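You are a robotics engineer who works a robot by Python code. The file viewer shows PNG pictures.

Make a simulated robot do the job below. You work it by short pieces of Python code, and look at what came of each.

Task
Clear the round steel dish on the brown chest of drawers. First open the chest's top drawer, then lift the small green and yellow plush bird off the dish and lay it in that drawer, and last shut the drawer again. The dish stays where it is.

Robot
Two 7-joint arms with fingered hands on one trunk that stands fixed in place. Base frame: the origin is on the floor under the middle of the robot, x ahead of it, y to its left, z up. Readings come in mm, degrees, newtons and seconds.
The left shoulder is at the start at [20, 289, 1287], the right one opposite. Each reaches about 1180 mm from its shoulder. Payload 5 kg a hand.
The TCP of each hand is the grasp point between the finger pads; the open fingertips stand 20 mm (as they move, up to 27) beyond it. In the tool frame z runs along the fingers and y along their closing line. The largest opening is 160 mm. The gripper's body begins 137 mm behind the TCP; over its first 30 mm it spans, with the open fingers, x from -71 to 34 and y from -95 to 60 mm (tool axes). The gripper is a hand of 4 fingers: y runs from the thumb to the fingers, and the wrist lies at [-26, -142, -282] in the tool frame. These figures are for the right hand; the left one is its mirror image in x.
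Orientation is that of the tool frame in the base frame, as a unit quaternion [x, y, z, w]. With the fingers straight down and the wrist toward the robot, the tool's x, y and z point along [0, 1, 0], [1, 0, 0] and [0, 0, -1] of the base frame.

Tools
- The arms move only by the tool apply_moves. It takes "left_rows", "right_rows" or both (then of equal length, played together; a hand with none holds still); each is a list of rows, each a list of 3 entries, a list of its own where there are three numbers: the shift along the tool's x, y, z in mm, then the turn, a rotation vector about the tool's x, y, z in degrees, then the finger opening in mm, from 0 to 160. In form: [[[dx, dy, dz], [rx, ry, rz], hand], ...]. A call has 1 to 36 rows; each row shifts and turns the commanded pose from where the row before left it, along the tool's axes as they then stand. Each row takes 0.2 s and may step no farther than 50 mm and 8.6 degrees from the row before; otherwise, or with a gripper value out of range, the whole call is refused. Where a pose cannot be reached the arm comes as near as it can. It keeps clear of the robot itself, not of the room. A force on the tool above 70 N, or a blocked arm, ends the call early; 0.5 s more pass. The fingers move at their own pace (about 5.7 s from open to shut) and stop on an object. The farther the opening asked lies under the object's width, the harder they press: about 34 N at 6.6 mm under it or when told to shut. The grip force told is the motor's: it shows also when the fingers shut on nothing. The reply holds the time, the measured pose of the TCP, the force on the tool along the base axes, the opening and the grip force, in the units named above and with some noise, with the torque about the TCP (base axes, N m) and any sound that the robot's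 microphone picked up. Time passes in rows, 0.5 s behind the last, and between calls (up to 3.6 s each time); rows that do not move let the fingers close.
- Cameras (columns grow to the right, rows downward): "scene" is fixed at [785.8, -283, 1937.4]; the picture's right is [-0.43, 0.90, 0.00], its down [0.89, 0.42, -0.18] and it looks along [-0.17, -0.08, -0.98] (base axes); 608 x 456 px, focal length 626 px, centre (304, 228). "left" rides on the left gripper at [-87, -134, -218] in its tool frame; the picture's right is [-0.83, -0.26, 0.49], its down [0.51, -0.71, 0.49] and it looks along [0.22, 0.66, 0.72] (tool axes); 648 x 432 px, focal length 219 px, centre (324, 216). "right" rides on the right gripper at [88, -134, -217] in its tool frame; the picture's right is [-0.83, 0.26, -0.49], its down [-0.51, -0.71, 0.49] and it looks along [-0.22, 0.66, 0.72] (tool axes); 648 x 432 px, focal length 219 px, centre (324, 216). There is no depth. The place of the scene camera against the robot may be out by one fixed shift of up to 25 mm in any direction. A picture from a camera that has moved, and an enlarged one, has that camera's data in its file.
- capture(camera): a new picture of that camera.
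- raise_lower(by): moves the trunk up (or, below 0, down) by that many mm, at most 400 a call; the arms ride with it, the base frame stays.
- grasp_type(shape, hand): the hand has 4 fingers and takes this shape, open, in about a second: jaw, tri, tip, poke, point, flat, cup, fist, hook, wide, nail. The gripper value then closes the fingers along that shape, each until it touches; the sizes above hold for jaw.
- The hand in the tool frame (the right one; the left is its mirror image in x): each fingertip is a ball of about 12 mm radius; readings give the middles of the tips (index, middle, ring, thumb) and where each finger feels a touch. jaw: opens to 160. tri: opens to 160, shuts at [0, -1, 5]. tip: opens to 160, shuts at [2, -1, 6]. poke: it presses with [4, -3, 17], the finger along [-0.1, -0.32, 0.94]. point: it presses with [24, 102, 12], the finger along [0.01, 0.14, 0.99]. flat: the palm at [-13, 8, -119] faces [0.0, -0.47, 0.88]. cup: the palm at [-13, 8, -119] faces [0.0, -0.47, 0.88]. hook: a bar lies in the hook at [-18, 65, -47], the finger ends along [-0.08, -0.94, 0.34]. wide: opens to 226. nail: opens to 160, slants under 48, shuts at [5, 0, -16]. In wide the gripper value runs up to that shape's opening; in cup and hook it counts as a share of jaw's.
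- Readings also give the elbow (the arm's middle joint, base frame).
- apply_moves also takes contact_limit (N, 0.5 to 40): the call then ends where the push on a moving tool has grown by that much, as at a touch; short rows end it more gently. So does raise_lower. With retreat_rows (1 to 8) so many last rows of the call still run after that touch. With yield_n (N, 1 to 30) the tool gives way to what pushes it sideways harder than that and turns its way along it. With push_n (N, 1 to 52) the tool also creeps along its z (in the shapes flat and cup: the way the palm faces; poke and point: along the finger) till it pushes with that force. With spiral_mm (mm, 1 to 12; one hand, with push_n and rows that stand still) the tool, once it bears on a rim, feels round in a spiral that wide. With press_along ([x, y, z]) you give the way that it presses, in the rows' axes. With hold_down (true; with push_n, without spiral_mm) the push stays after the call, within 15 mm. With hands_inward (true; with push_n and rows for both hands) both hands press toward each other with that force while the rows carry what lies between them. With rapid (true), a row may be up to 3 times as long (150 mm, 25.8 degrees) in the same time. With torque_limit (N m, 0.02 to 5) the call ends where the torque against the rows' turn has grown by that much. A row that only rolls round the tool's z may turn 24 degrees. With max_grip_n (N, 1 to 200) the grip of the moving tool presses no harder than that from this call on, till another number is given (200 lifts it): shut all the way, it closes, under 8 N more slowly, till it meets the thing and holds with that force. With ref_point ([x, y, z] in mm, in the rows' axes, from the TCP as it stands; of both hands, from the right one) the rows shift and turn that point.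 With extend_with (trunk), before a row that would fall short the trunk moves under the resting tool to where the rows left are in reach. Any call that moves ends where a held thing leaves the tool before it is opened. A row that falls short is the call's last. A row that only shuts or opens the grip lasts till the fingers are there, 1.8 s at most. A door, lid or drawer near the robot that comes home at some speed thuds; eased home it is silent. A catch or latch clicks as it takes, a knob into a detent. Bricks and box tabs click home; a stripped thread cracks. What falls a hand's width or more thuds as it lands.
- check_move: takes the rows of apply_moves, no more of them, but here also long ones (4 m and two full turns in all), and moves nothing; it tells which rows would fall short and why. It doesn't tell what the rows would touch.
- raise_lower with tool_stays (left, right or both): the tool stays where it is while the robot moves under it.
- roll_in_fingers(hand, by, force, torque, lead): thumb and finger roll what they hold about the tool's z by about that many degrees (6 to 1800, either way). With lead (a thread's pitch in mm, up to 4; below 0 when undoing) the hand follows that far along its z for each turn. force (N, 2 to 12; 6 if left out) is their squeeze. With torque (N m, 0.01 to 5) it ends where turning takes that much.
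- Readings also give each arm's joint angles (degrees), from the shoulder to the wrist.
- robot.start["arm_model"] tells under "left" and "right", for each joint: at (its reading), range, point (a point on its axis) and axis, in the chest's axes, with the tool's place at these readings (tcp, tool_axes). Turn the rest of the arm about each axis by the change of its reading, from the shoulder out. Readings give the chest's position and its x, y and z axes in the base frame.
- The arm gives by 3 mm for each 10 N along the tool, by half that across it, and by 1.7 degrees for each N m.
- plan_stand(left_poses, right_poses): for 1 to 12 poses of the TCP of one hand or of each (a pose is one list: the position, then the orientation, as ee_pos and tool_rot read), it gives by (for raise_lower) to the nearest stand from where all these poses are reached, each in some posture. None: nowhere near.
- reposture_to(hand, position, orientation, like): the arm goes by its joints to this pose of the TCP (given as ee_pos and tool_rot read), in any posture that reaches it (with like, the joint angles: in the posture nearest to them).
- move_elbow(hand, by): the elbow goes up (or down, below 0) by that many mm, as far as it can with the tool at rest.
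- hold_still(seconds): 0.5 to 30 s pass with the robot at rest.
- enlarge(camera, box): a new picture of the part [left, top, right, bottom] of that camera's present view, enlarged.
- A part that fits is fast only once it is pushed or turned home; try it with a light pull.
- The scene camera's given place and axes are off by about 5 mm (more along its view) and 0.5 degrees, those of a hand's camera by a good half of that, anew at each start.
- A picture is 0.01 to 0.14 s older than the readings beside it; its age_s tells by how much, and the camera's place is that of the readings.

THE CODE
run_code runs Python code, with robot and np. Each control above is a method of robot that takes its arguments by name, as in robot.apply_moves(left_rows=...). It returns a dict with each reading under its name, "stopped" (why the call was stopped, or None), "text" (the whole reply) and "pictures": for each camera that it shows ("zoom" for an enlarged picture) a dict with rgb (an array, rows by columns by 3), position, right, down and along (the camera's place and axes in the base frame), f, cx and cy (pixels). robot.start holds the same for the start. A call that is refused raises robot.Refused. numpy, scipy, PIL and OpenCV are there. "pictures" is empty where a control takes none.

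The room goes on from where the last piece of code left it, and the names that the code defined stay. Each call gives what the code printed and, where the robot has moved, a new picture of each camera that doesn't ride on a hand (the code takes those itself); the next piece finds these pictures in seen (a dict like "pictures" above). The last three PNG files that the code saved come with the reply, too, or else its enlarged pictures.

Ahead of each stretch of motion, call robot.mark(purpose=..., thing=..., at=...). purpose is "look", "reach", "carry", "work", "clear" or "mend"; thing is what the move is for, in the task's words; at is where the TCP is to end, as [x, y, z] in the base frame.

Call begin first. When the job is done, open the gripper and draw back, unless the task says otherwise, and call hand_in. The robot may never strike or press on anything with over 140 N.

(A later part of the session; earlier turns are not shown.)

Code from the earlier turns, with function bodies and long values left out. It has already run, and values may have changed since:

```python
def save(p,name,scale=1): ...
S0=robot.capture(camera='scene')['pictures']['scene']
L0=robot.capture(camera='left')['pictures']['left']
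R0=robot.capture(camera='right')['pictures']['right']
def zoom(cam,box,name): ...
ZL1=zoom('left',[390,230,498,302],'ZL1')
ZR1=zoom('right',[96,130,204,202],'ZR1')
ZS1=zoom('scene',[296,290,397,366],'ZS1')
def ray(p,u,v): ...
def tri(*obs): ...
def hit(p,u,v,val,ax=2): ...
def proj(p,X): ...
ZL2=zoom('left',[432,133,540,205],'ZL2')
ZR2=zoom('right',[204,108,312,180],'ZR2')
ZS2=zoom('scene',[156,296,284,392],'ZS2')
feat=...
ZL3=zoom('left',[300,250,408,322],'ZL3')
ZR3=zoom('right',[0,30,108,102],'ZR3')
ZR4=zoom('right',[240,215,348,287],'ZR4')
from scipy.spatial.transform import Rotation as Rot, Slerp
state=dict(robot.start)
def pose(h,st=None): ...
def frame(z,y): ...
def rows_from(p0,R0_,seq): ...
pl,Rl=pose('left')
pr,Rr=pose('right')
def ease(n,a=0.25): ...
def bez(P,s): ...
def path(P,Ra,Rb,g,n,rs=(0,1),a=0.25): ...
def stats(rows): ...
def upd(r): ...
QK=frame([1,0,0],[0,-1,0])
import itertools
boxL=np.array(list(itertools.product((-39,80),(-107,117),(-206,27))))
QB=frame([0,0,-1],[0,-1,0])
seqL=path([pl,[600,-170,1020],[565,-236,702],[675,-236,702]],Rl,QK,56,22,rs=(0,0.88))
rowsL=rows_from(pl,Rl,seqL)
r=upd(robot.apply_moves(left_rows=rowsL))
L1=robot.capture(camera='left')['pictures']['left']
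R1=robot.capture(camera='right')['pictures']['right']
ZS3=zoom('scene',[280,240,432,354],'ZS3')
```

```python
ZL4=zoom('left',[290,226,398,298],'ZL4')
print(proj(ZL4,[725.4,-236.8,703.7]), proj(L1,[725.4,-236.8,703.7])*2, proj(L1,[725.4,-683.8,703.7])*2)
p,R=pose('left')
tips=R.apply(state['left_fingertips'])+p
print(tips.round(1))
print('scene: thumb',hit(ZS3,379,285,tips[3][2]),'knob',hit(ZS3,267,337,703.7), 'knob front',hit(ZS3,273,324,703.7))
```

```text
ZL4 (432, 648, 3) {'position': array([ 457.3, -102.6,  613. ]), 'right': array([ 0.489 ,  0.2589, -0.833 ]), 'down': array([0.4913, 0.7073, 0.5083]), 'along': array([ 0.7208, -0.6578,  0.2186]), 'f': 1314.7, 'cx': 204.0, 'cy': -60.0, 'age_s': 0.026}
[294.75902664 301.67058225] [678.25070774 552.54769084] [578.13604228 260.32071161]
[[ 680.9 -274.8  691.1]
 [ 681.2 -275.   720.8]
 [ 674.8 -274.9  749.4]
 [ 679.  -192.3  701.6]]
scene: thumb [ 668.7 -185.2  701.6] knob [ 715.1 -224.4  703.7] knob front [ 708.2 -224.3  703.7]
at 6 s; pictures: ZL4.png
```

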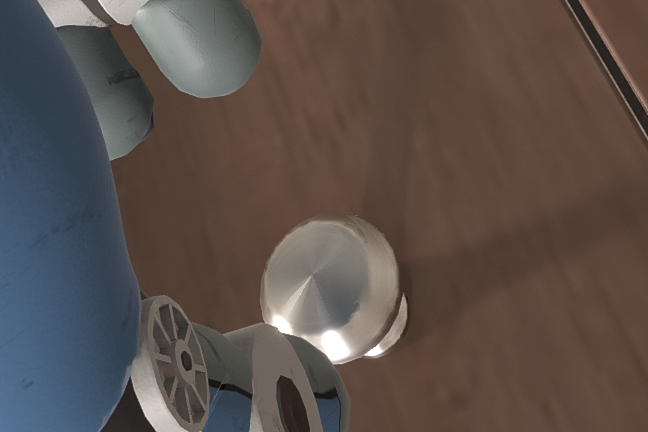

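```python
ZL5=zoom('left',[250,75,358,147],'ZL5')
ZR5=zoom('right',[70,140,178,212],'ZR5')
ZL6=zoom('left',[410,180,518,252],'ZL6')
for t in tips: print(proj(ZL4,t).round(1),proj(ZR5,t).round(1),proj(ZS3,t).round(1))
p,R=pose('right');rt=R.apply(state['right_fingertips'])+p
for t in rt: print((proj(L1,t)*2).round(1),(proj(R1,t)*2).round(1),(proj(S0,t)*2).round(1))
```

```text
ZL5 (432, 648, 3) {'position': array([ 457.3, -102.6,  613. ]), 'right': array([ 0.489 ,  0.2589, -0.833 ]), 'down': array([0.4913, 0.7073, 0.5083]), 'along': array([ 0.7208, -0.6578,  0.2186]), 'f': 1314.7, 'cx': 444.0, 'cy': 846.0, 'age_s': 0.026}
ZR5 (432, 648, 3) {'position': array([ 413.8, -538.5, 1223.1]), 'right': array([ 0.2592, -0.8359,  0.4838]), 'down': array([-0.711 , -0.5042, -0.4903]), 'along': array([ 0.6537, -0.217 , -0.7249]), 'f': 1314.7, 'cx': 1524.0, 'cy': 456.0, 'age_s': 0.036}
ZL6 (432, 648, 3) {'position': array([ 457.3, -102.6,  613. ]), 'right': array([ 0.489 ,  0.2589, -0.833 ]), 'down': array([0.4913, 0.7073, 0.5083]), 'along': array([ 0.7208, -0.6578,  0.2186]), 'f': 1314.7, 'cx': -516.0, 'cy': 216.0, 'age_s': 0.026}
[202.4  65.3] [456.  293.9] [201.5 230.7]
[ 93.8 128.9] [448.8 246.7] [203.3 226.6]
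[-23.5 178.2] [424.9 207.8] [211.8 209.9]
[266.8 439.5] [218.5 159.5] [357.  297.9]
[355.5 372.2] [665.5 414.8] [304.8 327.9]
[360.8 358.2] [698.6 434.5] [269.8 313.4]
[362.9 348.7] [734.2 448.1] [233.7 297.9]
[171.7 255.9] [596.3 694.6] [399.5 120. ]
at 6 s; pictures: ZL5.png, ZR5.png, ZL6.png
```

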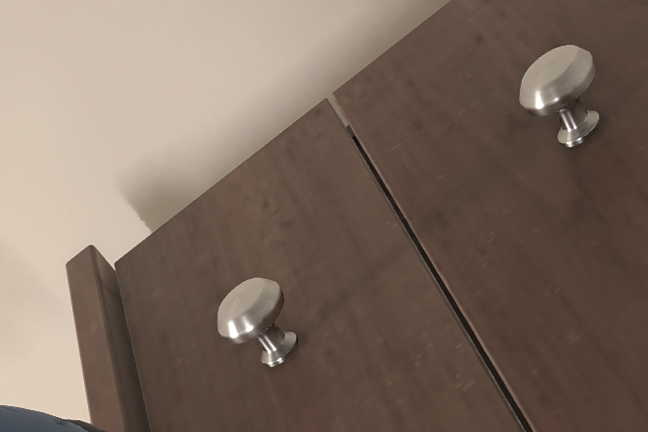

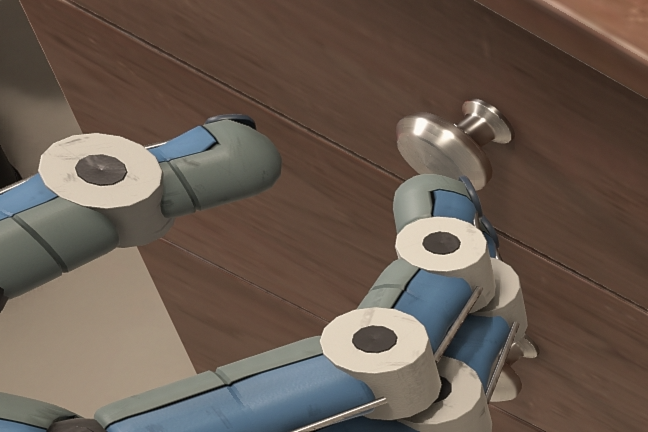

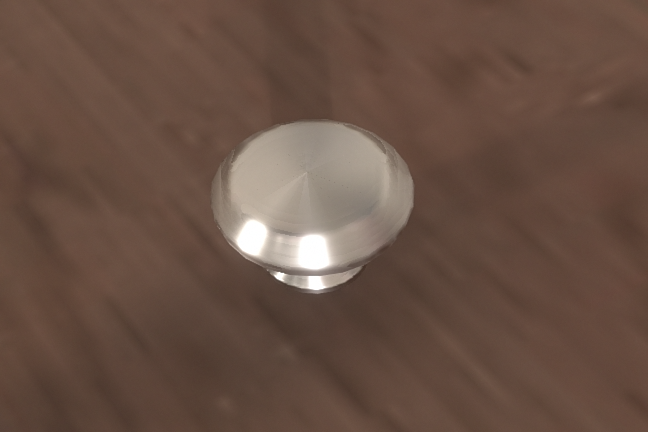

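```python
from scipy.optimize import least_squares
cam_of={}
def tag(c,*ps):
    for p in ps: p['cam']=c
tag(0,S0,ZS1,ZS2,ZS3);tag(1,L0,L1,ZL1,ZL2,ZL3,ZL4,ZL5,ZL6);tag(2,R0,R1,ZR1,ZR2,ZR3,ZR4,ZR5)
obs={k:list(v) for k,v in feat.items()}
obs['knob']+= [(ZL4,331,288),(ZS3,267,337)]
obs['knobbase']=[(ZL1,267,246),(ZR1,329,181),(ZR5,487,121)]
obs['knob2']=[(ZR4,398,235),(ZL5,251,310),(S0,139.8,227.6)]
obs['knob2base']=[(ZR4,412,195),(ZL5,279,348)]
obs['knobB']=[(ZL1,335,387),(ZL6,312,197),(R0,150.6,202.2)]
obs['knob2B']=[(ZR4,275,340),(ZL5,557,80)]
obs['corner']=[(ZL3,262,321),(ZR3,134,181),(dict(S0),462,382)]
obs['corner2']=[(ZL5,66,264),(S0,17.5,174)]
obs['spot']=[(ZL1,168,157),(ZS1,338,327),(R0,142,120.3)]
known=[(tips[0],(ZL4,208,44)),(tips[3],(ZR5,243,158)),(tips[2],(ZR5,430,205)),(tips[3],(ZS3,380,283))]
def corr(p,x):
    c=p['cam'];e=x[6*c:6*c+6]
    M=np.c_[p['right'],p['down'],p['along']]
    M2=M@Rot.from_rotvec(e[3:],degrees=True).as_matrix()
    q=dict(p);q['position']=p['position']+M@e[:3];q['right'],q['down'],q['along']=M2.T
    return q
def BA():
    names=list(obs)
    x0=np.r_[np.zeros(18),np.concatenate([tri(*obs[k])[0] for k in names])]
    def res(x):
        r=list(x[:18]/np.array([14,14,15,.35,.35,.35]+[2,2,3,.25,.25,.25]*2))
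        for i,k in enumerate(names):
            X=x[18+3*i:21+3*i]
            for p,u,v in obs[k]:
                q=corr(p,x);d=(X-q['position'])@q['along']
                r+=list((proj(q,X)-[u,v])*d/q['f']/(1.0 if p['f']>700 else 2))
        for X,(p,u,v) in known:
            q=corr(p,x);d=(X-q['position'])@q['along']
            r+=list((proj(q,X)-[u,v])*d/q['f']/3)
        return np.array(r)
    s=least_squares(res,x0)
    C=np.linalg.inv(s.jac.T@s.jac);sd=np.sqrt(np.diag(C))
    print(s.x[:18].reshape(3,6).round(2),'cost',2*s.cost,len(s.fun)-len(s.x))
    P={}
    for i,k in enumerate(names):
        P[k]=s.x[18+3*i:21+3*i];print(k,P[k].round(1),sd[18+3*i:21+3*i].round(1))
    print(s.fun[-2*len(known):].round(1))
    return s.x[:18],P
CX,P=BA()
print('front face centre',hit(corr(ZL4,CX),312,277,P['knob'][1],1))
```

```text
[[-9.3   5.91  9.35 -0.04 -0.06  0.19]
 [-0.48  2.81  1.44 -0.21 -0.2  -0.11]
 [ 0.5   0.91 -2.8  -0.14 -0.17 -0.01]] cost 14.612544332940649 54
beak [ 870.5 -421.6  847.1] [1.5 1.4 1.6]
eyeL [ 878.4 -413.6  837.8] [1.5 1.4 1.6]
eyeR [ 878.3 -430.9  837.8] [1.5 1.4 1.6]
belly [ 843.3 -420.4  838.8] [1.4 1.3 1.7]
tail [ 819.7 -420.3  817.3] [1.3 1.3 1.7]
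wingL [ 829.2 -398.   822.4] [1.4 1.3 1.7]
wingR [ 828.8 -441.9  823.2] [1.4 1.4 1.7]
knob [ 725.2 -232.4  697.4] [1.  1.  1.2]
knobbase [ 747.3 -232.4  698.8] [1.3 1.2 2.2]
knob2 [ 726.1 -685.4  697.9] [1.3 2.1 1.7]
knob2base [ 748.3 -684.8  698.3] [1.4 2.2 1.7]
knobB [ 724.9 -233.   535. ] [1.4 1.3 1.5]
knob2B [ 725.6 -685.3  535.6] [1.4 2.4 2. ]
corner [736.8 -12.8 800.3] [1.4 1.7 2.3]
corner2 [ 739.3 -906.5  799.5] [1.8 3.6 2.2]
spot [ 759.  -214.1  800.4] [1.3 1.1 2.4]
[ 0.1  0.3 -1.3 -0.2  0.8 -0.1  0.3  0.4]
front face centre [ 715.3 -232.4  697.3]
at 6 s; pictures: none, as the robot has not moved
```

```python
p,R=pose('left')
seq=path([p,[700,-231.5,695.5],[723.5,-231.5,695.5]],R,QK,lambda s:56-10*s,6)
rows=rows_from(p,R,seq);print(stats(rows))
r=upd(robot.apply_moves(left_rows=rows,contact_limit=8))
def show(r,h):
    print('t',r['t'],'stopped',r['stopped'])
    for l in r['text'].split('\n'):
        o='right' if h=='left' else 'left'
        if not l.startswith(o+'_') or l.startswith(o+'_ee_pos') or l.startswith(o+'_ft'): print('  ',l)
show(r,'left')
if r['stopped'] is None:
    r=upd(robot.apply_moves(left_rows=[[[0,0,0],[0,0,0],0]]*2,max_grip_n=28));show(r,'left')
ZS4=zoom('scene',[296,280,397,356],'ZS4')
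ZR6=zoom('right',[90,135,198,207],'ZR6')
ZL7=zoom('left',[280,236,388,308],'ZL7')
```

```text
(np.float64(10.0), np.float64(0.08), 6)
t 8.3 stopped None
   t: 8.3
   left_ee_pos: [721.5, -231.1, 697.1]
   left_tool_rot: [0.709, 0.003, 0.705, -0.002]
   left_ft_force: [-0.4, -0.2, 0.6]
   left_torque: [-0.02, 0.0, -0.03]
   left_finger_gap: 47.6
   left_grip_force: 0.0
   left_shape: jaw
   left_fingertips: [[-9.7, 35.4, 5.8], [19.1, 34.7, 6.5], [48.4, 36.2, -0.3], [-1.2, -37.0, 4.5]]
   left_joint angles: [61.7, -14.9, 34.5, 56.2, -36.2, 67.2, -119.3]
   left_elbow: [385.0, 154.8, 1059.6]
   right_ee_pos: [546.9, -623.9, 1006.8]
   right_ft_force: [0.1, 0.5, 0.1]
   left joints allow a turn about the tool's z of: [40.0, -20.0]
   trunk travel left (down, up): [-289.0, 401.0]
   chest position: [9.3, -5.4, 1285.8]
   chest axes: [[1.0, 0.0, -0.0067], [0.0, 1.0, 0.0043], [0.0067, -0.0043, 1.0]]
t 10.1 stopped None
   t: 10.1
   left_ee_pos: [721.7, -231.0, 697.1]
   left_tool_rot: [0.709, 0.003, 0.705, -0.002]
   left_ft_force: [0.4, 0.9, -0.1]
   left_mean force: [-0.01, -0.19, 0.15]
   left_torque: [-0.01, 0.05, -0.02]
   left_finger_gap: 24.7
   left_grip_force: 19.4
   left_shape: jaw
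   left_fingertips: [[-11.0, 24.9, 6.2], [18.7, 20.7, 6.0], [48.1, 18.3, 0.1], [0.1, -26.4, 4.2]]
   left_touch: [[-6.4, 16.6, 5.8], [13.9, 13.1, 6.5], -, [1.3, -16.6, 3.5]]
   left_joint angles: [61.8, -14.8, 34.5, 56.2, -36.2, 67.2, -119.2]
   left_elbow: [383.5, 155.8, 1060.7]
   right_ee_pos: [546.9, -624.0, 1006.8]
   right_ft_force: [-0.4, 0.0, -0.6]
   left joints allow a turn about the tool's z of: [40.0, -20.0]
   trunk travel left (down, up): [-289.0, 401.0]
   chest position: [9.3, -5.4, 1285.8]
   chest axes: [[1.0, 0.0001, -0.0067], [-0.0001, 1.0, 0.0043], [0.0067, -0.0043, 1.0]]
ZS4 (456, 608, 3) {'position': array([ 785.8, -283. , 1937.4]), 'right': array([-0.4275,  0.904 ,  0.    ]), 'down': array([ 0.8888,  0.4202, -0.1829]), 'along': array([-0.1653, -0.0782, -0.9831]), 'f': 3758.5, 'cx': 49.0, 'cy': -312.0, 'age_s': 0.086}
ZR6 (432, 648, 3) {'position': array([ 413.8, -538.4, 1223.2]), 'right': array([ 0.2593, -0.8358,  0.4839]), 'down': array([-0.711 , -0.5044, -0.4902]), 'along': array([ 0.6537, -0.217 , -0.7249]), 'f': 1314.7, 'cx': 1404.0, 'cy': 486.0, 'age_s': 0.054}
ZL7 (432, 648, 3) {'position': array([ 502.4, -101. ,  610.4]), 'right': array([ 0.481 ,  0.2593, -0.8375]), 'down': array([0.4891, 0.7136, 0.5017]), 'along': array([ 0.7277, -0.6509,  0.2163]), 'f': 1314.7, 'cx': 264.0, 'cy': -120.0, 'age_s': 0.044}
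at 10 s; pictures: scene, ZS4.png, ZR6.png, ZL7.png
```

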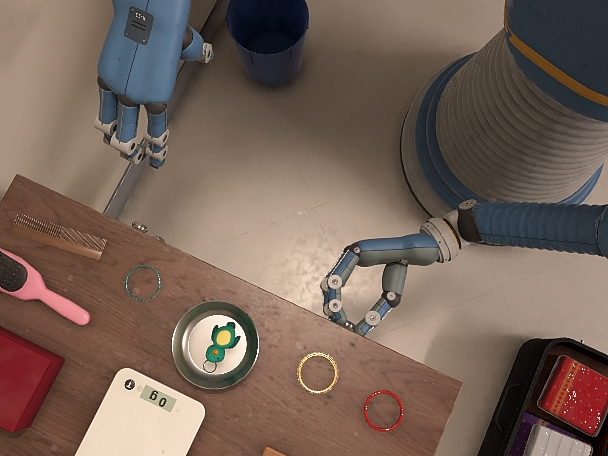

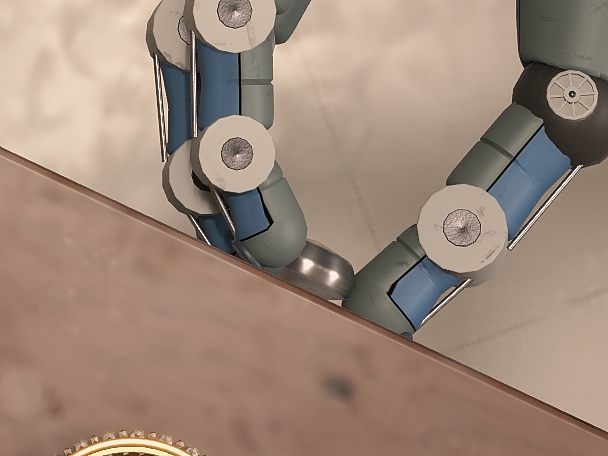

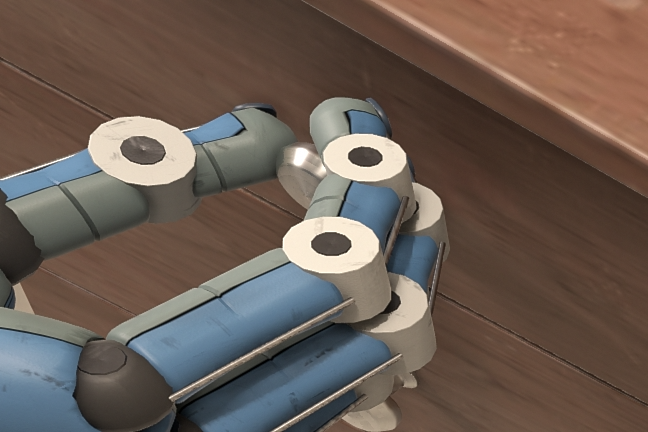

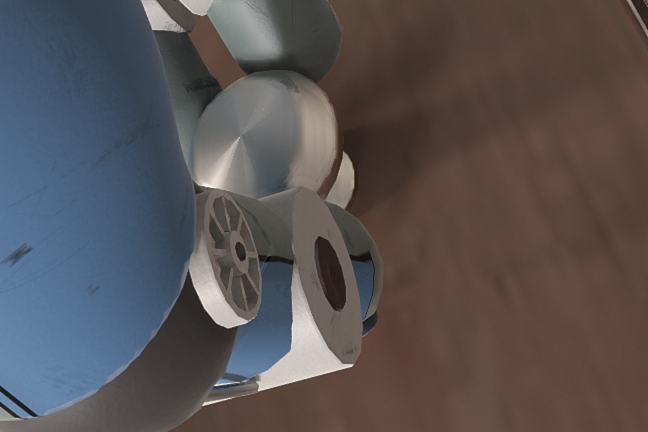

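```python
def advance(c,rows):
    p,R=c
    for d,w,g in rows:
        p=p+R.apply(d);R=R*Rot.from_rotvec(w,degrees=True)
    return p,R
cmd={'left':advance(advance((pl,Rl),rowsL),rows),'right':(pr,Rr)}
p,R=cmd['left'];print(p,R.as_quat())
knob_closed=p.copy()
seq=path([p,p+[-210,0,0]],R,R,0,16,a=0.35)
rows=rows_from(p,R,seq);print(stats(rows))
robot.mark(purpose='work',thing="the chest's top drawer",at=(p+[-210,0,0]).round().tolist())
r=upd(robot.apply_moves(left_rows=rows,yield_n=10));show(r,'left')
cmd['left']=advance(cmd['left'],rows)
R2=robot.capture(camera='right')['pictures']['right'];save(R2,'R2.png',2)
S2=robot.capture(camera='scene')['pictures']['scene'];save(S2,'S2.png',2)
L2=robot.capture(camera='left')['pictures']['left'];save(L2,'L2.png',2)
```

```text
[ 723.38568528 -232.72281494  695.45982855] [7.08075074e-01 3.02678198e-03 7.06130673e-01 6.71120069e-07]
(np.float64(17.6), np.float64(0.0), 16)
t 13.7 stopped None
   t: 13.7
   left_ee_pos: [519.1, -231.1, 697.1]
   left_tool_rot: [0.709, 0.003, 0.705, -0.002]
   left_ft_force: [11.0, -0.5, 0.1]
   left_torque: [0.01, 0.01, -0.05]
   left_finger_gap: 22.8
   left_grip_force: 27.5
   left_shape: jaw
   left_fingertips: [[-11.8, 25.8, 6.9], [20.2, 20.7, 6.2], [48.1, 18.3, 0.1], [-0.8, -26.0, 4.3]]
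   left_touch: [[-7.7, 18.2, 7.1], [14.2, 13.8, 7.8], -, [1.1, -13.7, 4.7]]
   left_joint angles: [59.0, -16.8, 31.2, 79.4, -32.3, 90.5, -132.4]
   left_elbow: [369.2, 140.6, 1042.0]
   right_ee_pos: [547.4, -624.0, 1006.7]
   right_ft_force: [1.0, 0.0, -0.4]
   left joints allow a turn about the tool's z of: [40.0, -30.0]
   trunk travel left (down, up): [-289.0, 401.0]
   chest position: [9.2, -5.5, 1285.8]
   chest axes: [[1.0, 0.0001, -0.0067], [0.0, 1.0, 0.0045], [0.0067, -0.0045, 1.0]]
at 14 s; pictures: scene, R2.png, S2.png, L2.png
```

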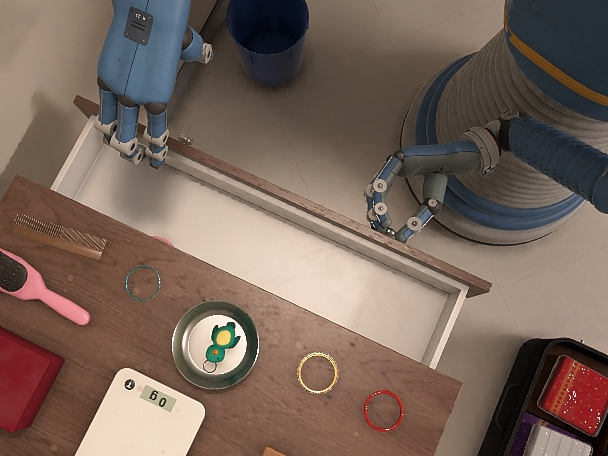

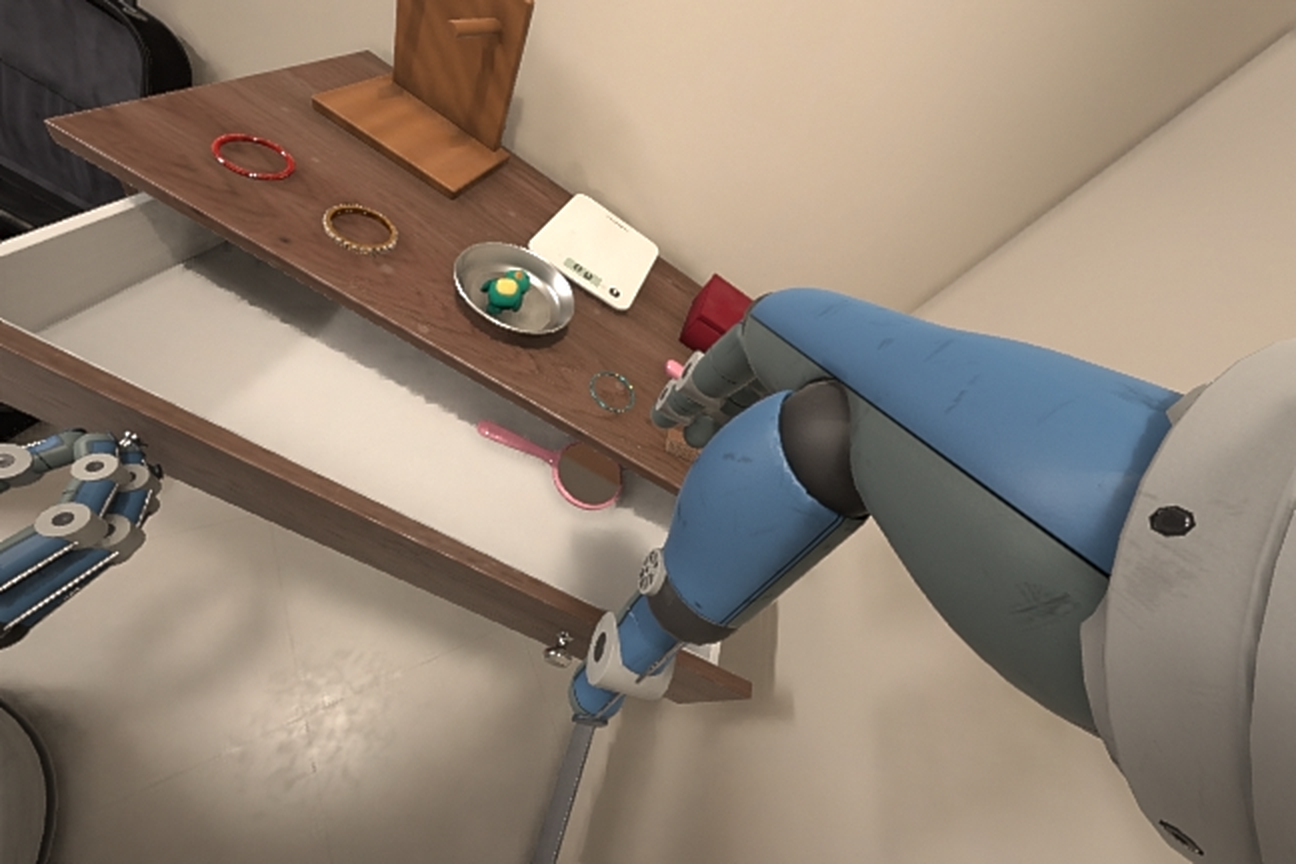

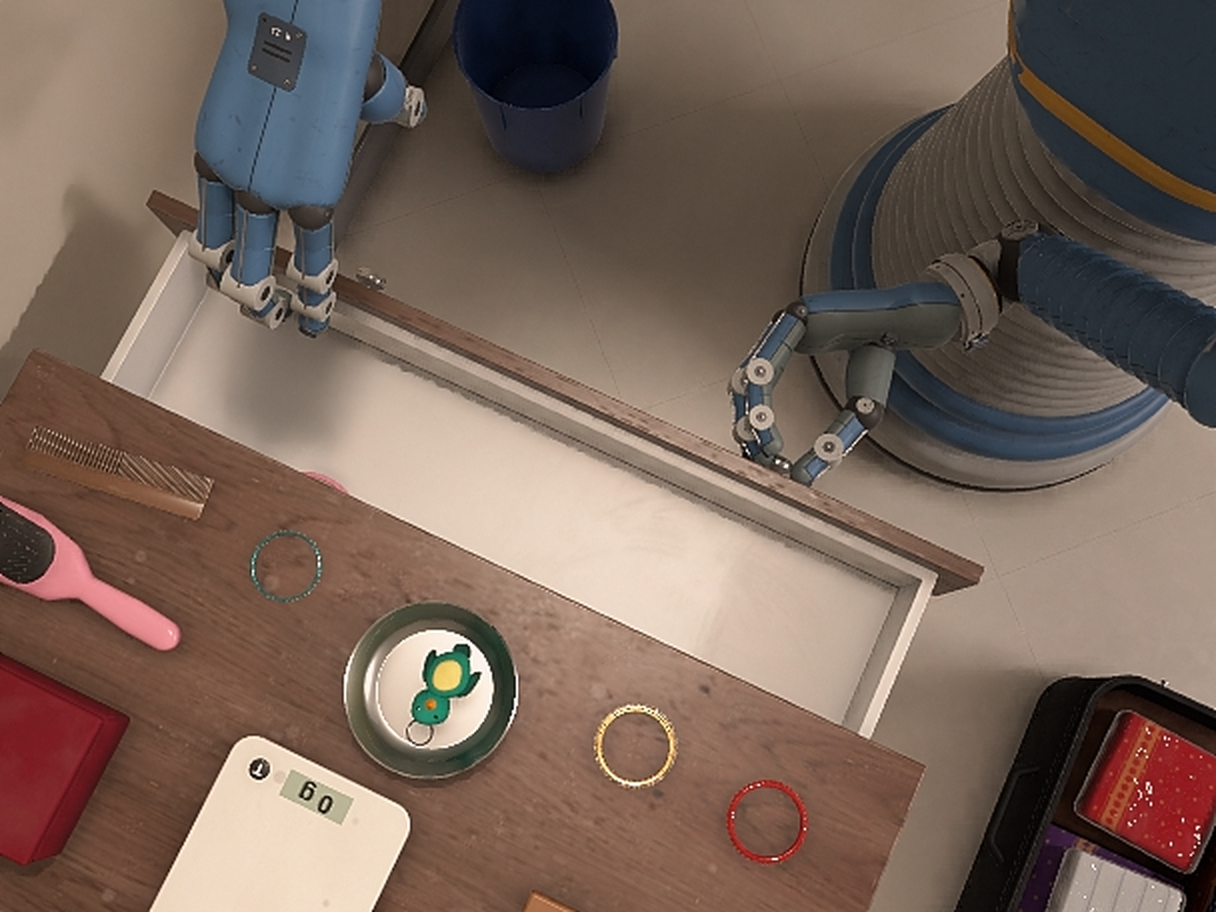

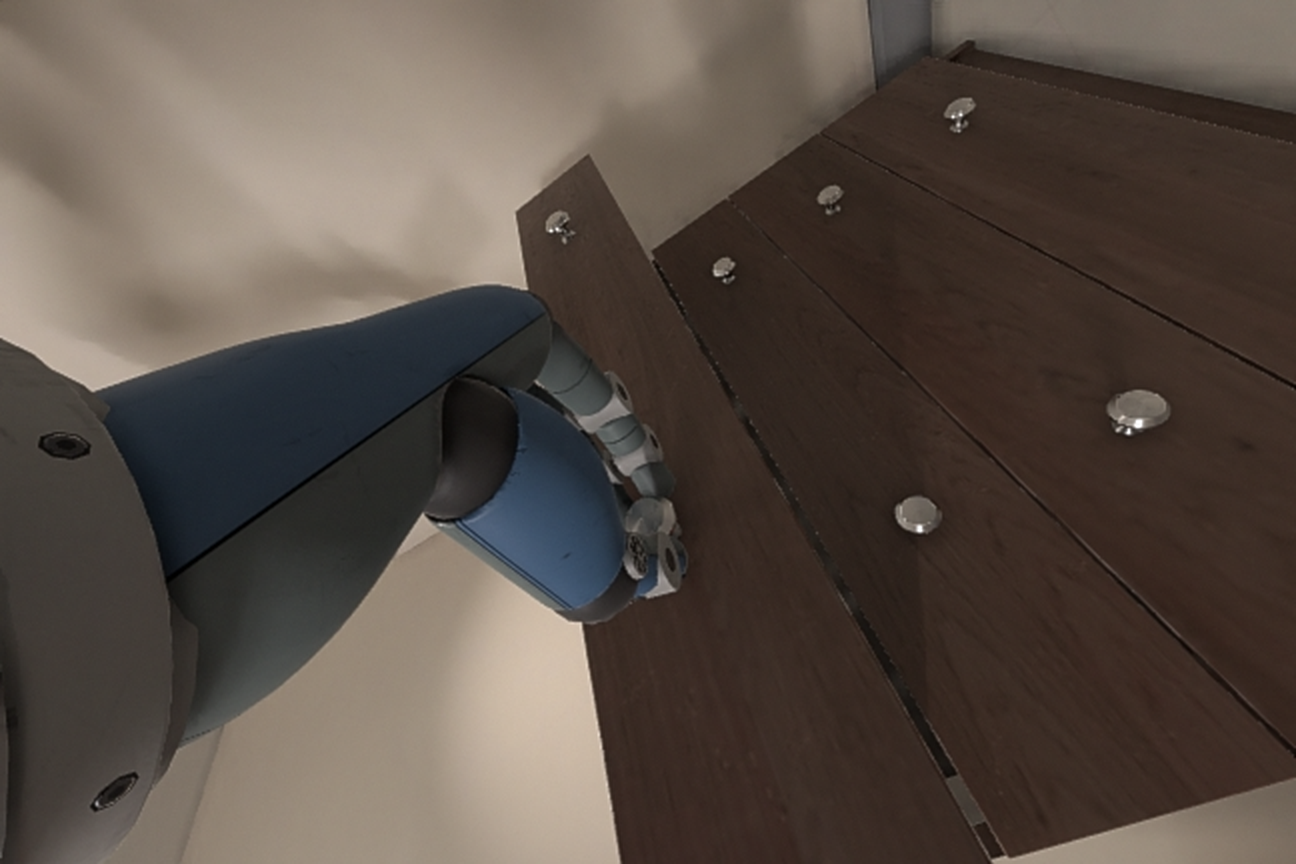

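```python
ZS8=zoom('scene',[400,260,520,350],'ZS8')
ZR8=zoom('right',[0,90,144,186],'ZR8')
ZR9=zoom('right',[220,195,328,267],'ZR9')
tag(0,S2,ZS8);tag(2,R2,ZR8,ZR9);tag(1,L2)
c=lambda p:corr(p,CX)
print('front panel top',[hit(c(S2),u/2,v/2,777) for u,v in ((983,567),(975,583),(155,190),(147,205))])
for z in (740,750,760):
    print(z,'side top',[hit(c(S2),u/2,v/2,z) for u,v in ((921,579),(843,727))],[hit(c(R2),u/2,v/2,z) for u,v in ((0,254),(152,199))])
for z in (630,640,650,660):
    print(z,'floor edge',[hit(c(S2),u/2,v/2,z) for u,v in ((893,592),(832,720))],[hit(c(R2),u/2,v/2,z) for u,v in ((37,333),(226,243))])
```

```text
ZS8 (456, 608, 3) {'position': array([ 785.8, -283. , 1937.4]), 'right': array([-0.4275,  0.904 ,  0.    ]), 'down': array([ 0.8888,  0.4202, -0.1829]), 'along': array([-0.1653, -0.0782, -0.9831]), 'f': 3173.9, 'cx': -486.4, 'cy': -162.1, 'age_s': 0.093}
ZR8 (432, 648, 3) {'position': array([ 414.4, -538.4, 1223.1]), 'right': array([ 0.2593, -0.8359,  0.4838]), 'down': array([-0.7111, -0.5042, -0.4901]), 'along': array([ 0.6536, -0.217 , -0.725 ]), 'f': 986.1, 'cx': 1458.0, 'cy': 567.0, 'age_s': 0.028}
ZR9 (432, 648, 3) {'position': array([ 414.4, -538.4, 1223.1]), 'right': array([ 0.2593, -0.8359,  0.4838]), 'down': array([-0.7111, -0.5042, -0.4901]), 'along': array([ 0.6536, -0.217 , -0.725 ]), 'f': 1314.7, 'cx': 624.0, 'cy': 126.0, 'age_s': 0.028}
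front panel top [array([549.2, -26.2, 777. ]), array([565.9, -27.3, 777. ]), array([ 550.2, -892.6,  777. ]), array([ 567. , -892.2,  777. ])]
740 side top [array([576.7, -66.5, 740. ]), array([734. , -79.4, 740. ])] [array([628.5, -59.8, 740. ]), array([763.5, -60.5, 740. ])]
750 side top [array([578.6, -68.4, 750. ]), array([734.5, -81.2, 750. ])] [array([624. , -69.7, 750. ]), array([756.2, -70.3, 750. ])]
760 side top [array([580.4, -70.3, 760. ]), array([735. , -82.9, 760. ])] [array([619.6, -79.5, 760. ]), array([749. , -80.2, 760. ])]
630 floor edge [array([581.3, -66.9, 630. ]), array([726.9, -72.7, 630. ])] [array([618.7, -47.3, 630. ]), array([840.7, -49. , 630. ])]
640 floor edge [array([582.9, -68.6, 640. ]), array([727.4, -74.4, 640. ])] [array([615.2, -55.5, 640. ]), array([833.5, -57.3, 640. ])]
650 floor edge [array([584.6, -70.3, 650. ]), array([727.9, -76.1, 650. ])] [array([611.8, -63.8, 650. ]), array([826.3, -65.5, 650. ])]
660 floor edge [array([586.2, -72. , 660. ]), array([728.4, -77.8, 660. ])] [array([608.3, -72.1, 660. ]), array([819.1, -73.7, 660. ])]
at 14 s; pictures: ZS8.png, ZR8.png, ZR9.png
```

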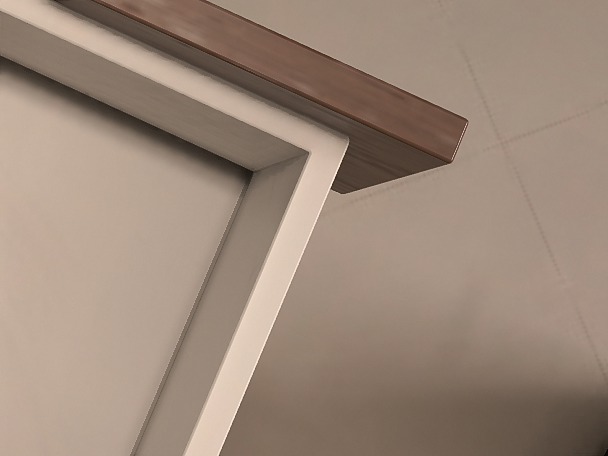

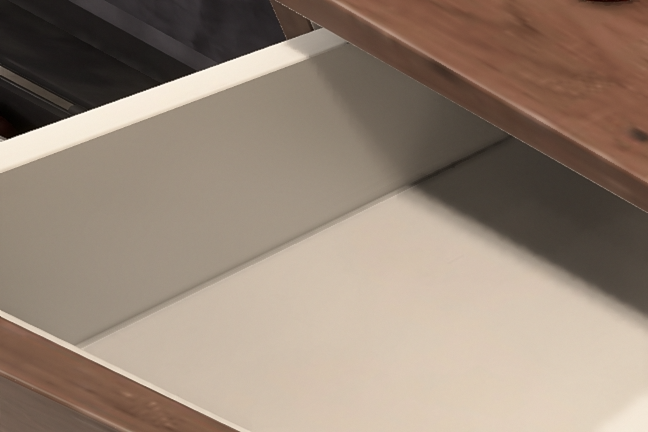

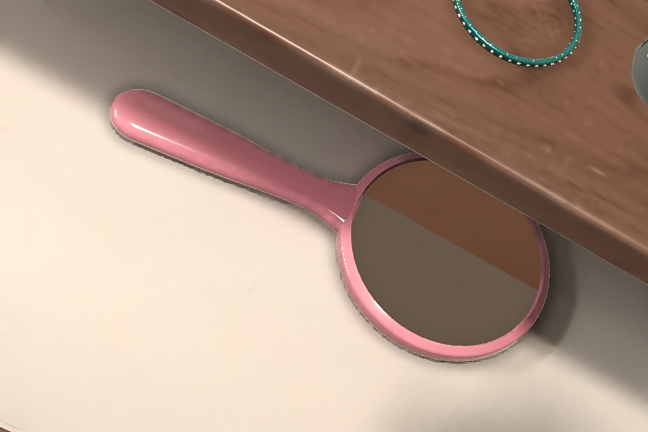

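```python
for z in (745,750,755,760):
    print(z,'side top',[hit(c(ZS8),u,v,z) for u,v in ((309,151),(181,455))],[hit(c(ZR8),u,v,z) for u,v in ((0,173),(347,42))])
for z in (650,655,660,665):
    print(z,'floor edge',[hit(c(ZS8),u,v,z) for u,v in ((252,172),(132,455))],[hit(c(ZR8),u,v,z) for u,v in ((80,348),(510,139))])
print('mirror',[hit(c(ZR9),u,v,665) for u,v in ((110,110),(345,205),(545,290),(400,350))])
for n,(u,v) in dict(bodyR=(272,200),bodyL=(374,205),bodyR2=(281,180),bodyL2=(368,216),bottom=(344,143),neck=(300,245),headR=(237,262),headL=(327,295),headtop=(263,313),wLo=(385,228),wRo=(266,172),wLroot=(349,249),wRroot=(267,213),tailend=(364,123),ringend=(242,363)).items():
    print(n,hit(c(ZS2),u,v,822))
def circ(pts):
    P_=np.array(pts)[:,:2];A=np.c_[2*P_,np.ones(len(P_))];s=np.linalg.lstsq(A,(P_**2).sum(1),rcond=None)[0]
    return s[:2].round(1),float(np.sqrt(s[2]+s[0]**2+s[1]**2).round(1))
for z in (825,830,835):
    print(z,circ([hit(c(ZL2),u,v,z) for u,v in ((68,235),(577,185),(360,50),(280,377),(180,90),(480,330),(130,342),(520,94))]),
    circ([hit(c(ZR2),u,v,z) for u,v in ((137,165),(498,265),(250,79),(390,351),(210,290),(420,140),(165,102),(470,326))]),
    circ([hit(c(ZS2),u,v,z) for u,v in ((77,235),(490,228),(285,21),(285,443))]))
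print('floor',circ([hit(c(ZS2),u,v,802) for u,v in ((153,232),(431,232),(292,90),(292,373))]))
```

```text
745 side top [array([577.8, -66.4, 745. ]), array([700.2, -66.2, 745. ])] [array([623.9, -67.3, 745. ]), array([761.7, -66. , 745. ])]
750 side top [array([578.7, -67.4, 750. ]), array([700.6, -67.2, 750. ])] [array([621.7, -72.2, 750. ]), array([758.1, -70.9, 750. ])]
755 side top [array([579.6, -68.3, 755. ]), array([701. , -68.1, 755. ])] [array([619.5, -77.1, 755. ]), array([754.4, -75.8, 755. ])]
760 side top [array([580.5, -69.3, 760. ]), array([701.4, -69.1, 760. ])] [array([617.3, -82. , 760. ]), array([750.8, -80.8, 760. ])]
650 floor edge [array([577.9, -66. , 650. ]), array([701. , -65.8, 650. ])] [array([609.7, -64.7, 650. ]), array([828.6, -64.5, 650. ])]
655 floor edge [array([578.8, -66.8, 655. ]), array([701.3, -66.7, 655. ])] [array([607.9, -68.9, 655. ]), array([825. , -68.6, 655. ])]
660 floor edge [array([579.6, -67.7, 660. ]), array([701.7, -67.5, 660. ])] [array([606.2, -73. , 660. ]), array([821.4, -72.7, 660. ])]
665 floor edge [array([580.5, -68.6, 665. ]), array([702.1, -68.4, 665. ])] [array([604.5, -77.1, 665. ]), array([817.8, -76.9, 665. ])]
mirror [array([ 755.2, -466.3,  665. ]), array([ 772.3, -583.2,  665. ]), array([ 786.4, -695. ,  665. ]), array([ 716.3, -638.3,  665. ])]
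bodyR [ 852.1 -438.5  822. ]
bodyL [ 837.9 -403.9  822. ]
bodyR2 [ 844.2 -438.7  822. ]
bodyL2 [ 842.3 -404.1  822. ]
bottom [ 822.4 -423.8  822. ]
neck [ 862.2 -422.   822. ]
headR [ 877.4 -440.1  822. ]
headL [ 874.  -405.1  822. ]
headtop [ 889.7 -423.3  822. ]
wLo [ 843.6 -396.6  822. ]
wRo [ 844. -445.  822.]
wLroot [ 855.9 -405.2  822. ]
wRroot [ 857.1 -438.   822. ]
tailend [ 812.8 -420.4  822. ]
ringend [ 908.7 -422.2  822. ]
825 (array([ 865.3, -433.4]), 76.7) (array([ 870.1, -425.5]), 76.9) (array([ 859.6, -429.6]), 75.4)
830 (array([ 862.1, -430.9]), 75.9) (array([ 864.4, -427. ]), 75.9) (array([ 859.3, -428.9]), 75.0)
835 (array([ 858.8, -428.4]), 75.0) (array([ 858.6, -428.3]), 75.0) (array([ 859. , -428.3]), 74.7)
floor (array([ 859.9, -429.5]), 51.7)
at 14 s; pictures: none, as the robot has not moved
```

```python
print('stand base',tri((c(L0),673/2,428/2),(c(R0),312/2,97/2)),tri((c(L0),793/2,356/2),(c(R0),453/2,191/2)))
b=tri((c(L0),741/2,308/2),(c(R0),497/2,152/2))[0];print('upright foot',b,'top',hit(c(L0),686/2,198/2,b[0],0))
robot.mark(purpose='reach',thing='small green and yellow plush bird',at=[858,-423,825])
r=upd(robot.grasp_type(shape='tri',hand='right'));show(r,'right')
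ZS9=zoom('scene',[40,0,280,180],'ZS9')
```

```text
stand base (array([972.2, -83.5, 818.4]), [0.4, 0.4]) (array([ 972.3, -277.4,  818.8]), [0.5, 0.5])
upright foot [1121.1 -262.3  817. ] top [1121.1 -259.4 1017.2]
t 14.6 stopped None
   t: 14.6
   left_ee_pos: [519.1, -231.1, 697.1]
   left_ft_force: [10.0, -1.0, 0.7]
   right_ee_pos: [547.4, -624.0, 1006.9]
   right_tool_rot: [0.708, 0.706, 0.0, -0.001]
   right_ft_force: [0.3, 0.3, 0.5]
   right_torque: [0.0, 0.02, 0.01]
   right_finger_gap: 157.8
   right_grip_force: 0.1
   right_shape: tri
   right_fingertips: [[14.7, 91.1, 5.7], [-16.0, 91.8, 6.1], [-45.3, -11.9, -80.0], [0.3, -93.1, 2.1]]
   right_joint angles: [146.5, 15.4, -42.8, 115.3, -86.4, 35.2, 55.6]
   right_elbow: [273.4, -429.7, 1626.2]
   trunk travel left (down, up): [-289.0, 401.0]
   chest position: [9.2, -5.5, 1285.8]
   chest axes: [[1.0, 0.0, -0.0067], [0.0, 1.0, 0.0044], [0.0067, -0.0044, 1.0]]
ZS9 (456, 608, 3) {'position': array([ 785.8, -283. , 1937.4]), 'right': array([-0.4275,  0.904 ,  0.    ]), 'down': array([ 0.8888,  0.4202, -0.1829]), 'along': array([-0.1653, -0.0782, -0.9831]), 'f': 1586.9, 'cx': 668.8, 'cy': 577.6, 'age_s': 0.124}
at 15 s; pictures: scene, ZS9.png
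```

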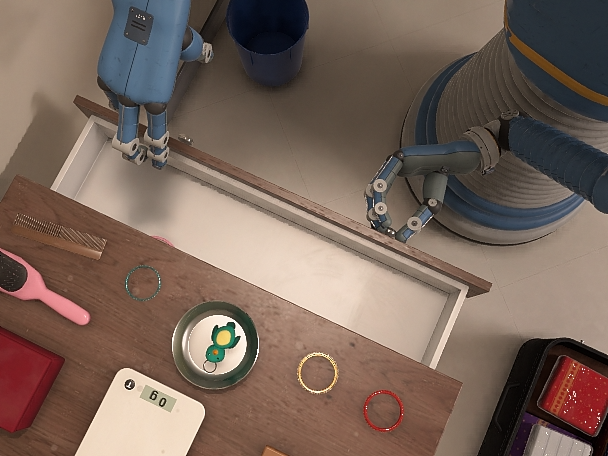

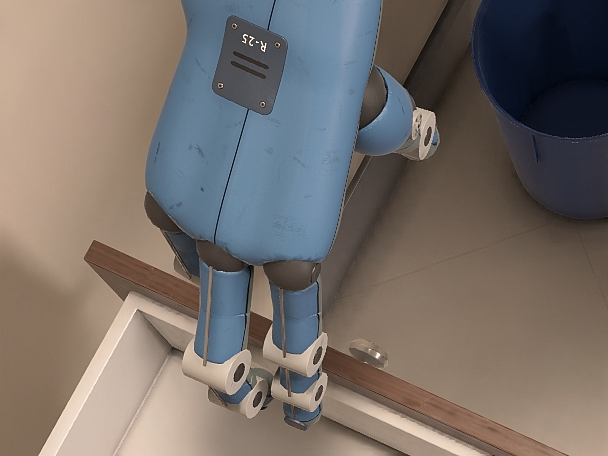

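```python
p,R=cmd['right']
seq=path([p,[740,-500,1010],[856,-423,980],[856,-423,885]],R,QB,54,20,rs=(0,0.85))
rows=rows_from(p,R,seq);print(stats(rows))
ck=robot.check_move(right_rows=rows)['text'];print(ck)
if ck.startswith('every row'):
    r=upd(robot.apply_moves(right_rows=rows));show(r,'right')
    cmd['right']=advance(cmd['right'],rows)
    R3=robot.capture(camera='right')['pictures']['right'];save(R3,'R3.png',2);tag(2,R3)
    u,v=proj(c(R3),[856,-423,825]);print(u,v)
    ZR10=zoom('right',[int(u)-72,int(v)-48,int(u)+72,int(v)+48],'ZR10');tag(2,ZR10)
    for k in ('beak','eyeL','eyeR','belly','tail','wingL','wingR'): print(k,proj(c(ZR10),P[k]).round())
```

```text
(np.float64(25.8), np.float64(6.47), 20)
every row is in reach
right fingertips at the last pose, as now bent (base frame): [[870.0, -515.0, 882.0], [839.0, -516.0, 881.0], [810.0, -412.0, 966.0], [855.0, -331.0, 883.0]]
t 19.1 stopped None
   t: 19.1
   left_ee_pos: [518.9, -231.2, 697.1]
   left_ft_force: [10.5, -0.7, 0.6]
   right_ee_pos: [857.6, -423.7, 883.7]
   right_tool_rot: [1.0, -0.001, 0.0, 0.0]
   right_ft_force: [-0.3, -0.2, 0.0]
   right_torque: [0.01, 0.0, -0.01]
   right_finger_gap: 53.9
   right_grip_force: 0.1
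   right_shape: tri
   right_fingertips: [[14.6, 38.9, 6.5], [-16.2, 39.2, 6.0], [-44.7, -11.7, -87.0], [-0.1, -40.1, 3.9]]
   right_joint angles: [105.0, -7.3, -14.9, 49.7, -24.3, -59.9, 106.3]
   right_elbow: [455.9, -241.6, 1369.1]
   right joints allow a turn about the tool's z of: [10.0, -100.0]
   trunk travel left (down, up): [-289.0, 401.0]
   chest position: [11.2, -2.9, 1286.4]
   chest axes: [[1.0, 0.0001, -0.0088], [-0.0001, 1.0, 0.0026], [0.0088, -0.0026, 1.0]]
306.0265213641088 276.1773885113331
ZR10 (432, 648, 3) {'position': array([ 946.1, -290.7, 1101.1]), 'right': array([-0.8344, -0.2558,  0.4883]), 'down': array([-0.5045,  0.7111, -0.4896]), 'along': array([-0.222 , -0.6548, -0.7224]), 'f': 986.1, 'cx': 405.0, 'cy': -54.0, 'age_s': 0.03}
beak [313. 177.]
eyeL [267. 199.]
eyeR [287. 149.]
belly [377. 230.]
tail [407. 280.]
wingL [370. 331.]
wingR [409. 204.]
at 19 s; pictures: scene, R3.png, ZR10.png
```

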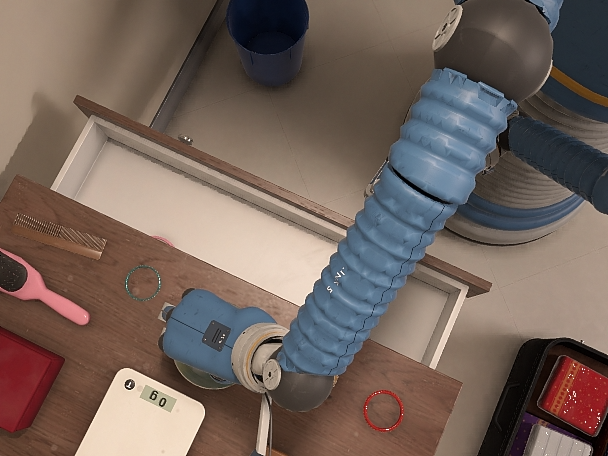

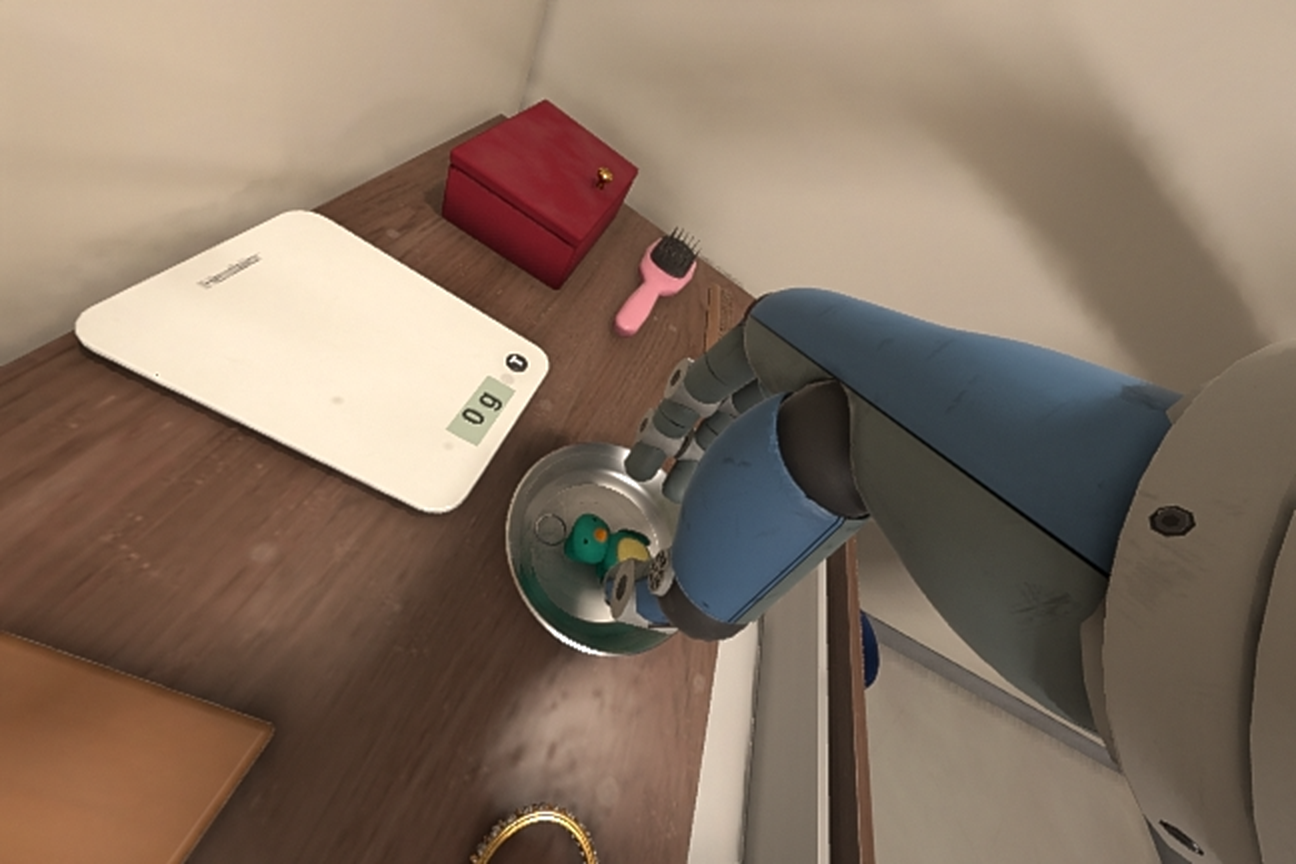

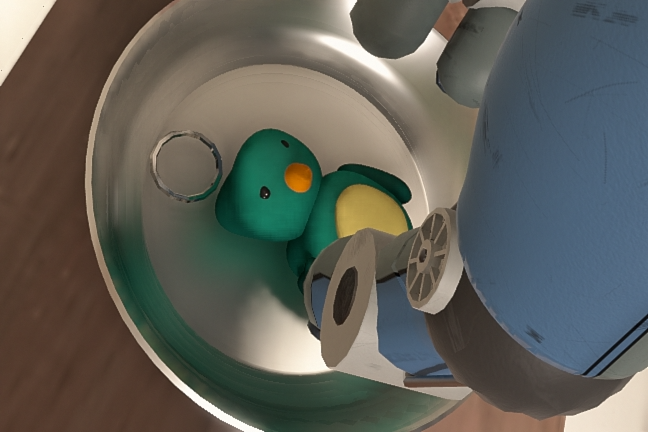

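```python
obs['eyeL'].append((ZR10,265,192));obs['eyeR'].append((ZR10,286,144));obs['wingR'].append((ZR10,408,199))
CX,P=BA()
def go(h,P_,g,n,Rb=None,a=0.3,**kw):
    pm,Rm=pose(h);pc,Rc=cmd[h]
    P_=[pc]+[np.array(q,float)+(pc-pm) for q in P_]
    rows=rows_from(pc,Rc,path(P_,Rc,Rb if Rb is not None else Rc,g,n,a=a));print(stats(rows))
    r=upd(robot.apply_moves(**{h+'_rows':rows},**kw));show(r,h)
    cmd[h]=advance(cmd[h],rows) if r['stopped'] is None else pose(h)
    return r
r=go('right',[[856.5,-423.5,827]],53,6,contact_limit=3)
ZR11=zoom('right',[250,224,394,320],'ZR11')
if r['stopped'] is None:
    r=upd(robot.apply_moves(right_rows=[[[0,0,0],[0,0,0],0]]*2,max_grip_n=8));show(r,'right')
    ZR12=zoom('right',[250,224,394,320],'ZR12')
```

```text
[[-9.97  5.67  7.66 -0.04 -0.05  0.22]
 [-0.53  2.58  0.96 -0.18 -0.19 -0.08]
 [ 0.88  1.54 -3.6  -0.15 -0.13  0.05]] cost 15.281625287292544 60
beak [ 870.8 -422.4  847. ] [1.1 0.9 1.6]
eyeL [ 878.9 -414.4  837.6] [0.8 0.8 1.4]
eyeR [ 878.6 -431.6  837.7] [0.8 0.8 1.4]
belly [ 843.5 -421.1  838.8] [1.  0.8 1.6]
tail [ 819.9 -421.1  817.2] [1.  0.8 1.6]
wingL [ 829.5 -398.6  822.3] [1.  0.8 1.6]
wingR [ 828.9 -442.7  823.2] [0.8 0.7 1.4]
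knob [ 725.3 -232.8  697.3] [0.9 0.8 1.2]
knobbase [ 747.5 -232.8  698.6] [1.2 1.1 2.2]
knob2 [ 725.9 -686.5  697.4] [1.2 1.3 1.5]
knob2base [ 748.2 -685.9  697.9] [1.4 1.5 1.5]
knobB [ 725.2 -233.3  534.4] [1.3 1.1 1.3]
knob2B [ 725.5 -686.4  534.8] [1.3 1.7 1.6]
corner [737.2 -13.  800.3] [1.3 1.7 2.2]
corner2 [ 739.1 -908.1  799.1] [1.7 2.7 2.1]
spot [ 759.2 -214.5  800.3] [1.1 1.  2.4]
[ 0.1  0.4 -1.5 -0.3  0.6 -0.2  0.4  0.4]
(np.float64(12.1), np.float64(0.0), 6)
t 22.1 stopped None
   t: 22.1
   left_ee_pos: [518.7, -231.2, 697.1]
   left_ft_force: [10.3, -0.1, 0.1]
   right_ee_pos: [857.0, -424.5, 827.9]
   right_tool_rot: [1.0, -0.001, 0.0, 0.0]
   right_ft_force: [-0.7, 0.1, 2.4]
   right_torque: [0.09, 0.01, 0.0]
   right_finger_gap: 54.1
   right_grip_force: 0.1
   right_shape: tri
   right_fingertips: [[14.6, 38.9, 6.5], [-15.6, 38.4, 6.5], [-44.7, -11.7, -87.0], [-0.1, -40.1, 3.9]]
   right_touch: [-, [-16.8, 73.7, -4.4], -, [5.9, -45.8, 19.7]]
   right_joint angles: [99.2, -6.9, -15.9, 45.9, -24.1, -58.4, 107.9]
   right_elbow: [463.2, -242.4, 1326.9]
   right joints allow a turn about the tool's z of: [10.0, -90.0]
   trunk travel left (down, up): [-289.0, 401.0]
   chest position: [11.0, -2.7, 1286.5]
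   chest axes: [[1.0, 0.0001, -0.0086], [0.0, 1.0, 0.0024], [0.0086, -0.0024, 1.0]]
ZR11 (432, 648, 3) {'position': array([ 943.8, -292.2, 1044.6]), 'right': array([-0.8349, -0.2565,  0.4869]), 'down': array([-0.5046,  0.71  , -0.4911]), 'along': array([-0.2198, -0.6558, -0.7222]), 'f': 986.1, 'cx': 333.0, 'cy': -36.0, 'age_s': 0.049}
t 25.3 stopped None
   t: 25.3
   left_ee_pos: [518.6, -231.2, 697.1]
   left_ft_force: [10.3, -0.3, -0.3]
   right_ee_pos: [858.2, -425.0, 828.0]
   right_tool_rot: [1.0, -0.001, 0.002, 0.0]
   right_ft_force: [0.2, 0.7, 3.2]
   right_mean force: [0.22, 0.65, 3.7]
   right_torque: [0.03, -0.03, 0.01]
   right_finger_gap: 12.0
   right_grip_force: 8.4
   right_shape: tri
   right_fingertips: [[15.9, 8.3, 6.9], [-16.2, 18.2, 5.4], [-45.8, -9.1, -100.3], [-1.5, -25.4, 3.8]]
   right_touch: [[9.1, 12.0, 21.6], -, -, [4.8, -31.8, 20.5]]
   right_joint angles: [99.2, -6.9, -15.8, 45.8, -24.1, -58.4, 107.9]
   right_elbow: [463.2, -242.4, 1326.9]
   right joints allow a turn about the tool's z of: [10.0, -90.0]
   trunk travel left (down, up): [-289.0, 401.0]
   chest position: [11.0, -2.6, 1286.4]
   chest axes: [[1.0, 0.0001, -0.0086], [0.0, 1.0, 0.0023], [0.0086, -0.0023, 1.0]]
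ZR12 (432, 648, 3) {'position': array([ 945.4, -291.7, 1045.2]), 'right': array([-0.8358, -0.2574,  0.4849]), 'down': array([-0.504 ,  0.7101, -0.4917]), 'along': array([-0.2178, -0.6553, -0.7233]), 'f': 986.1, 'cx': 333.0, 'cy': -36.0, 'age_s': 0.032}
at 26 s; pictures: scene, ZR11.png, ZR12.png
```

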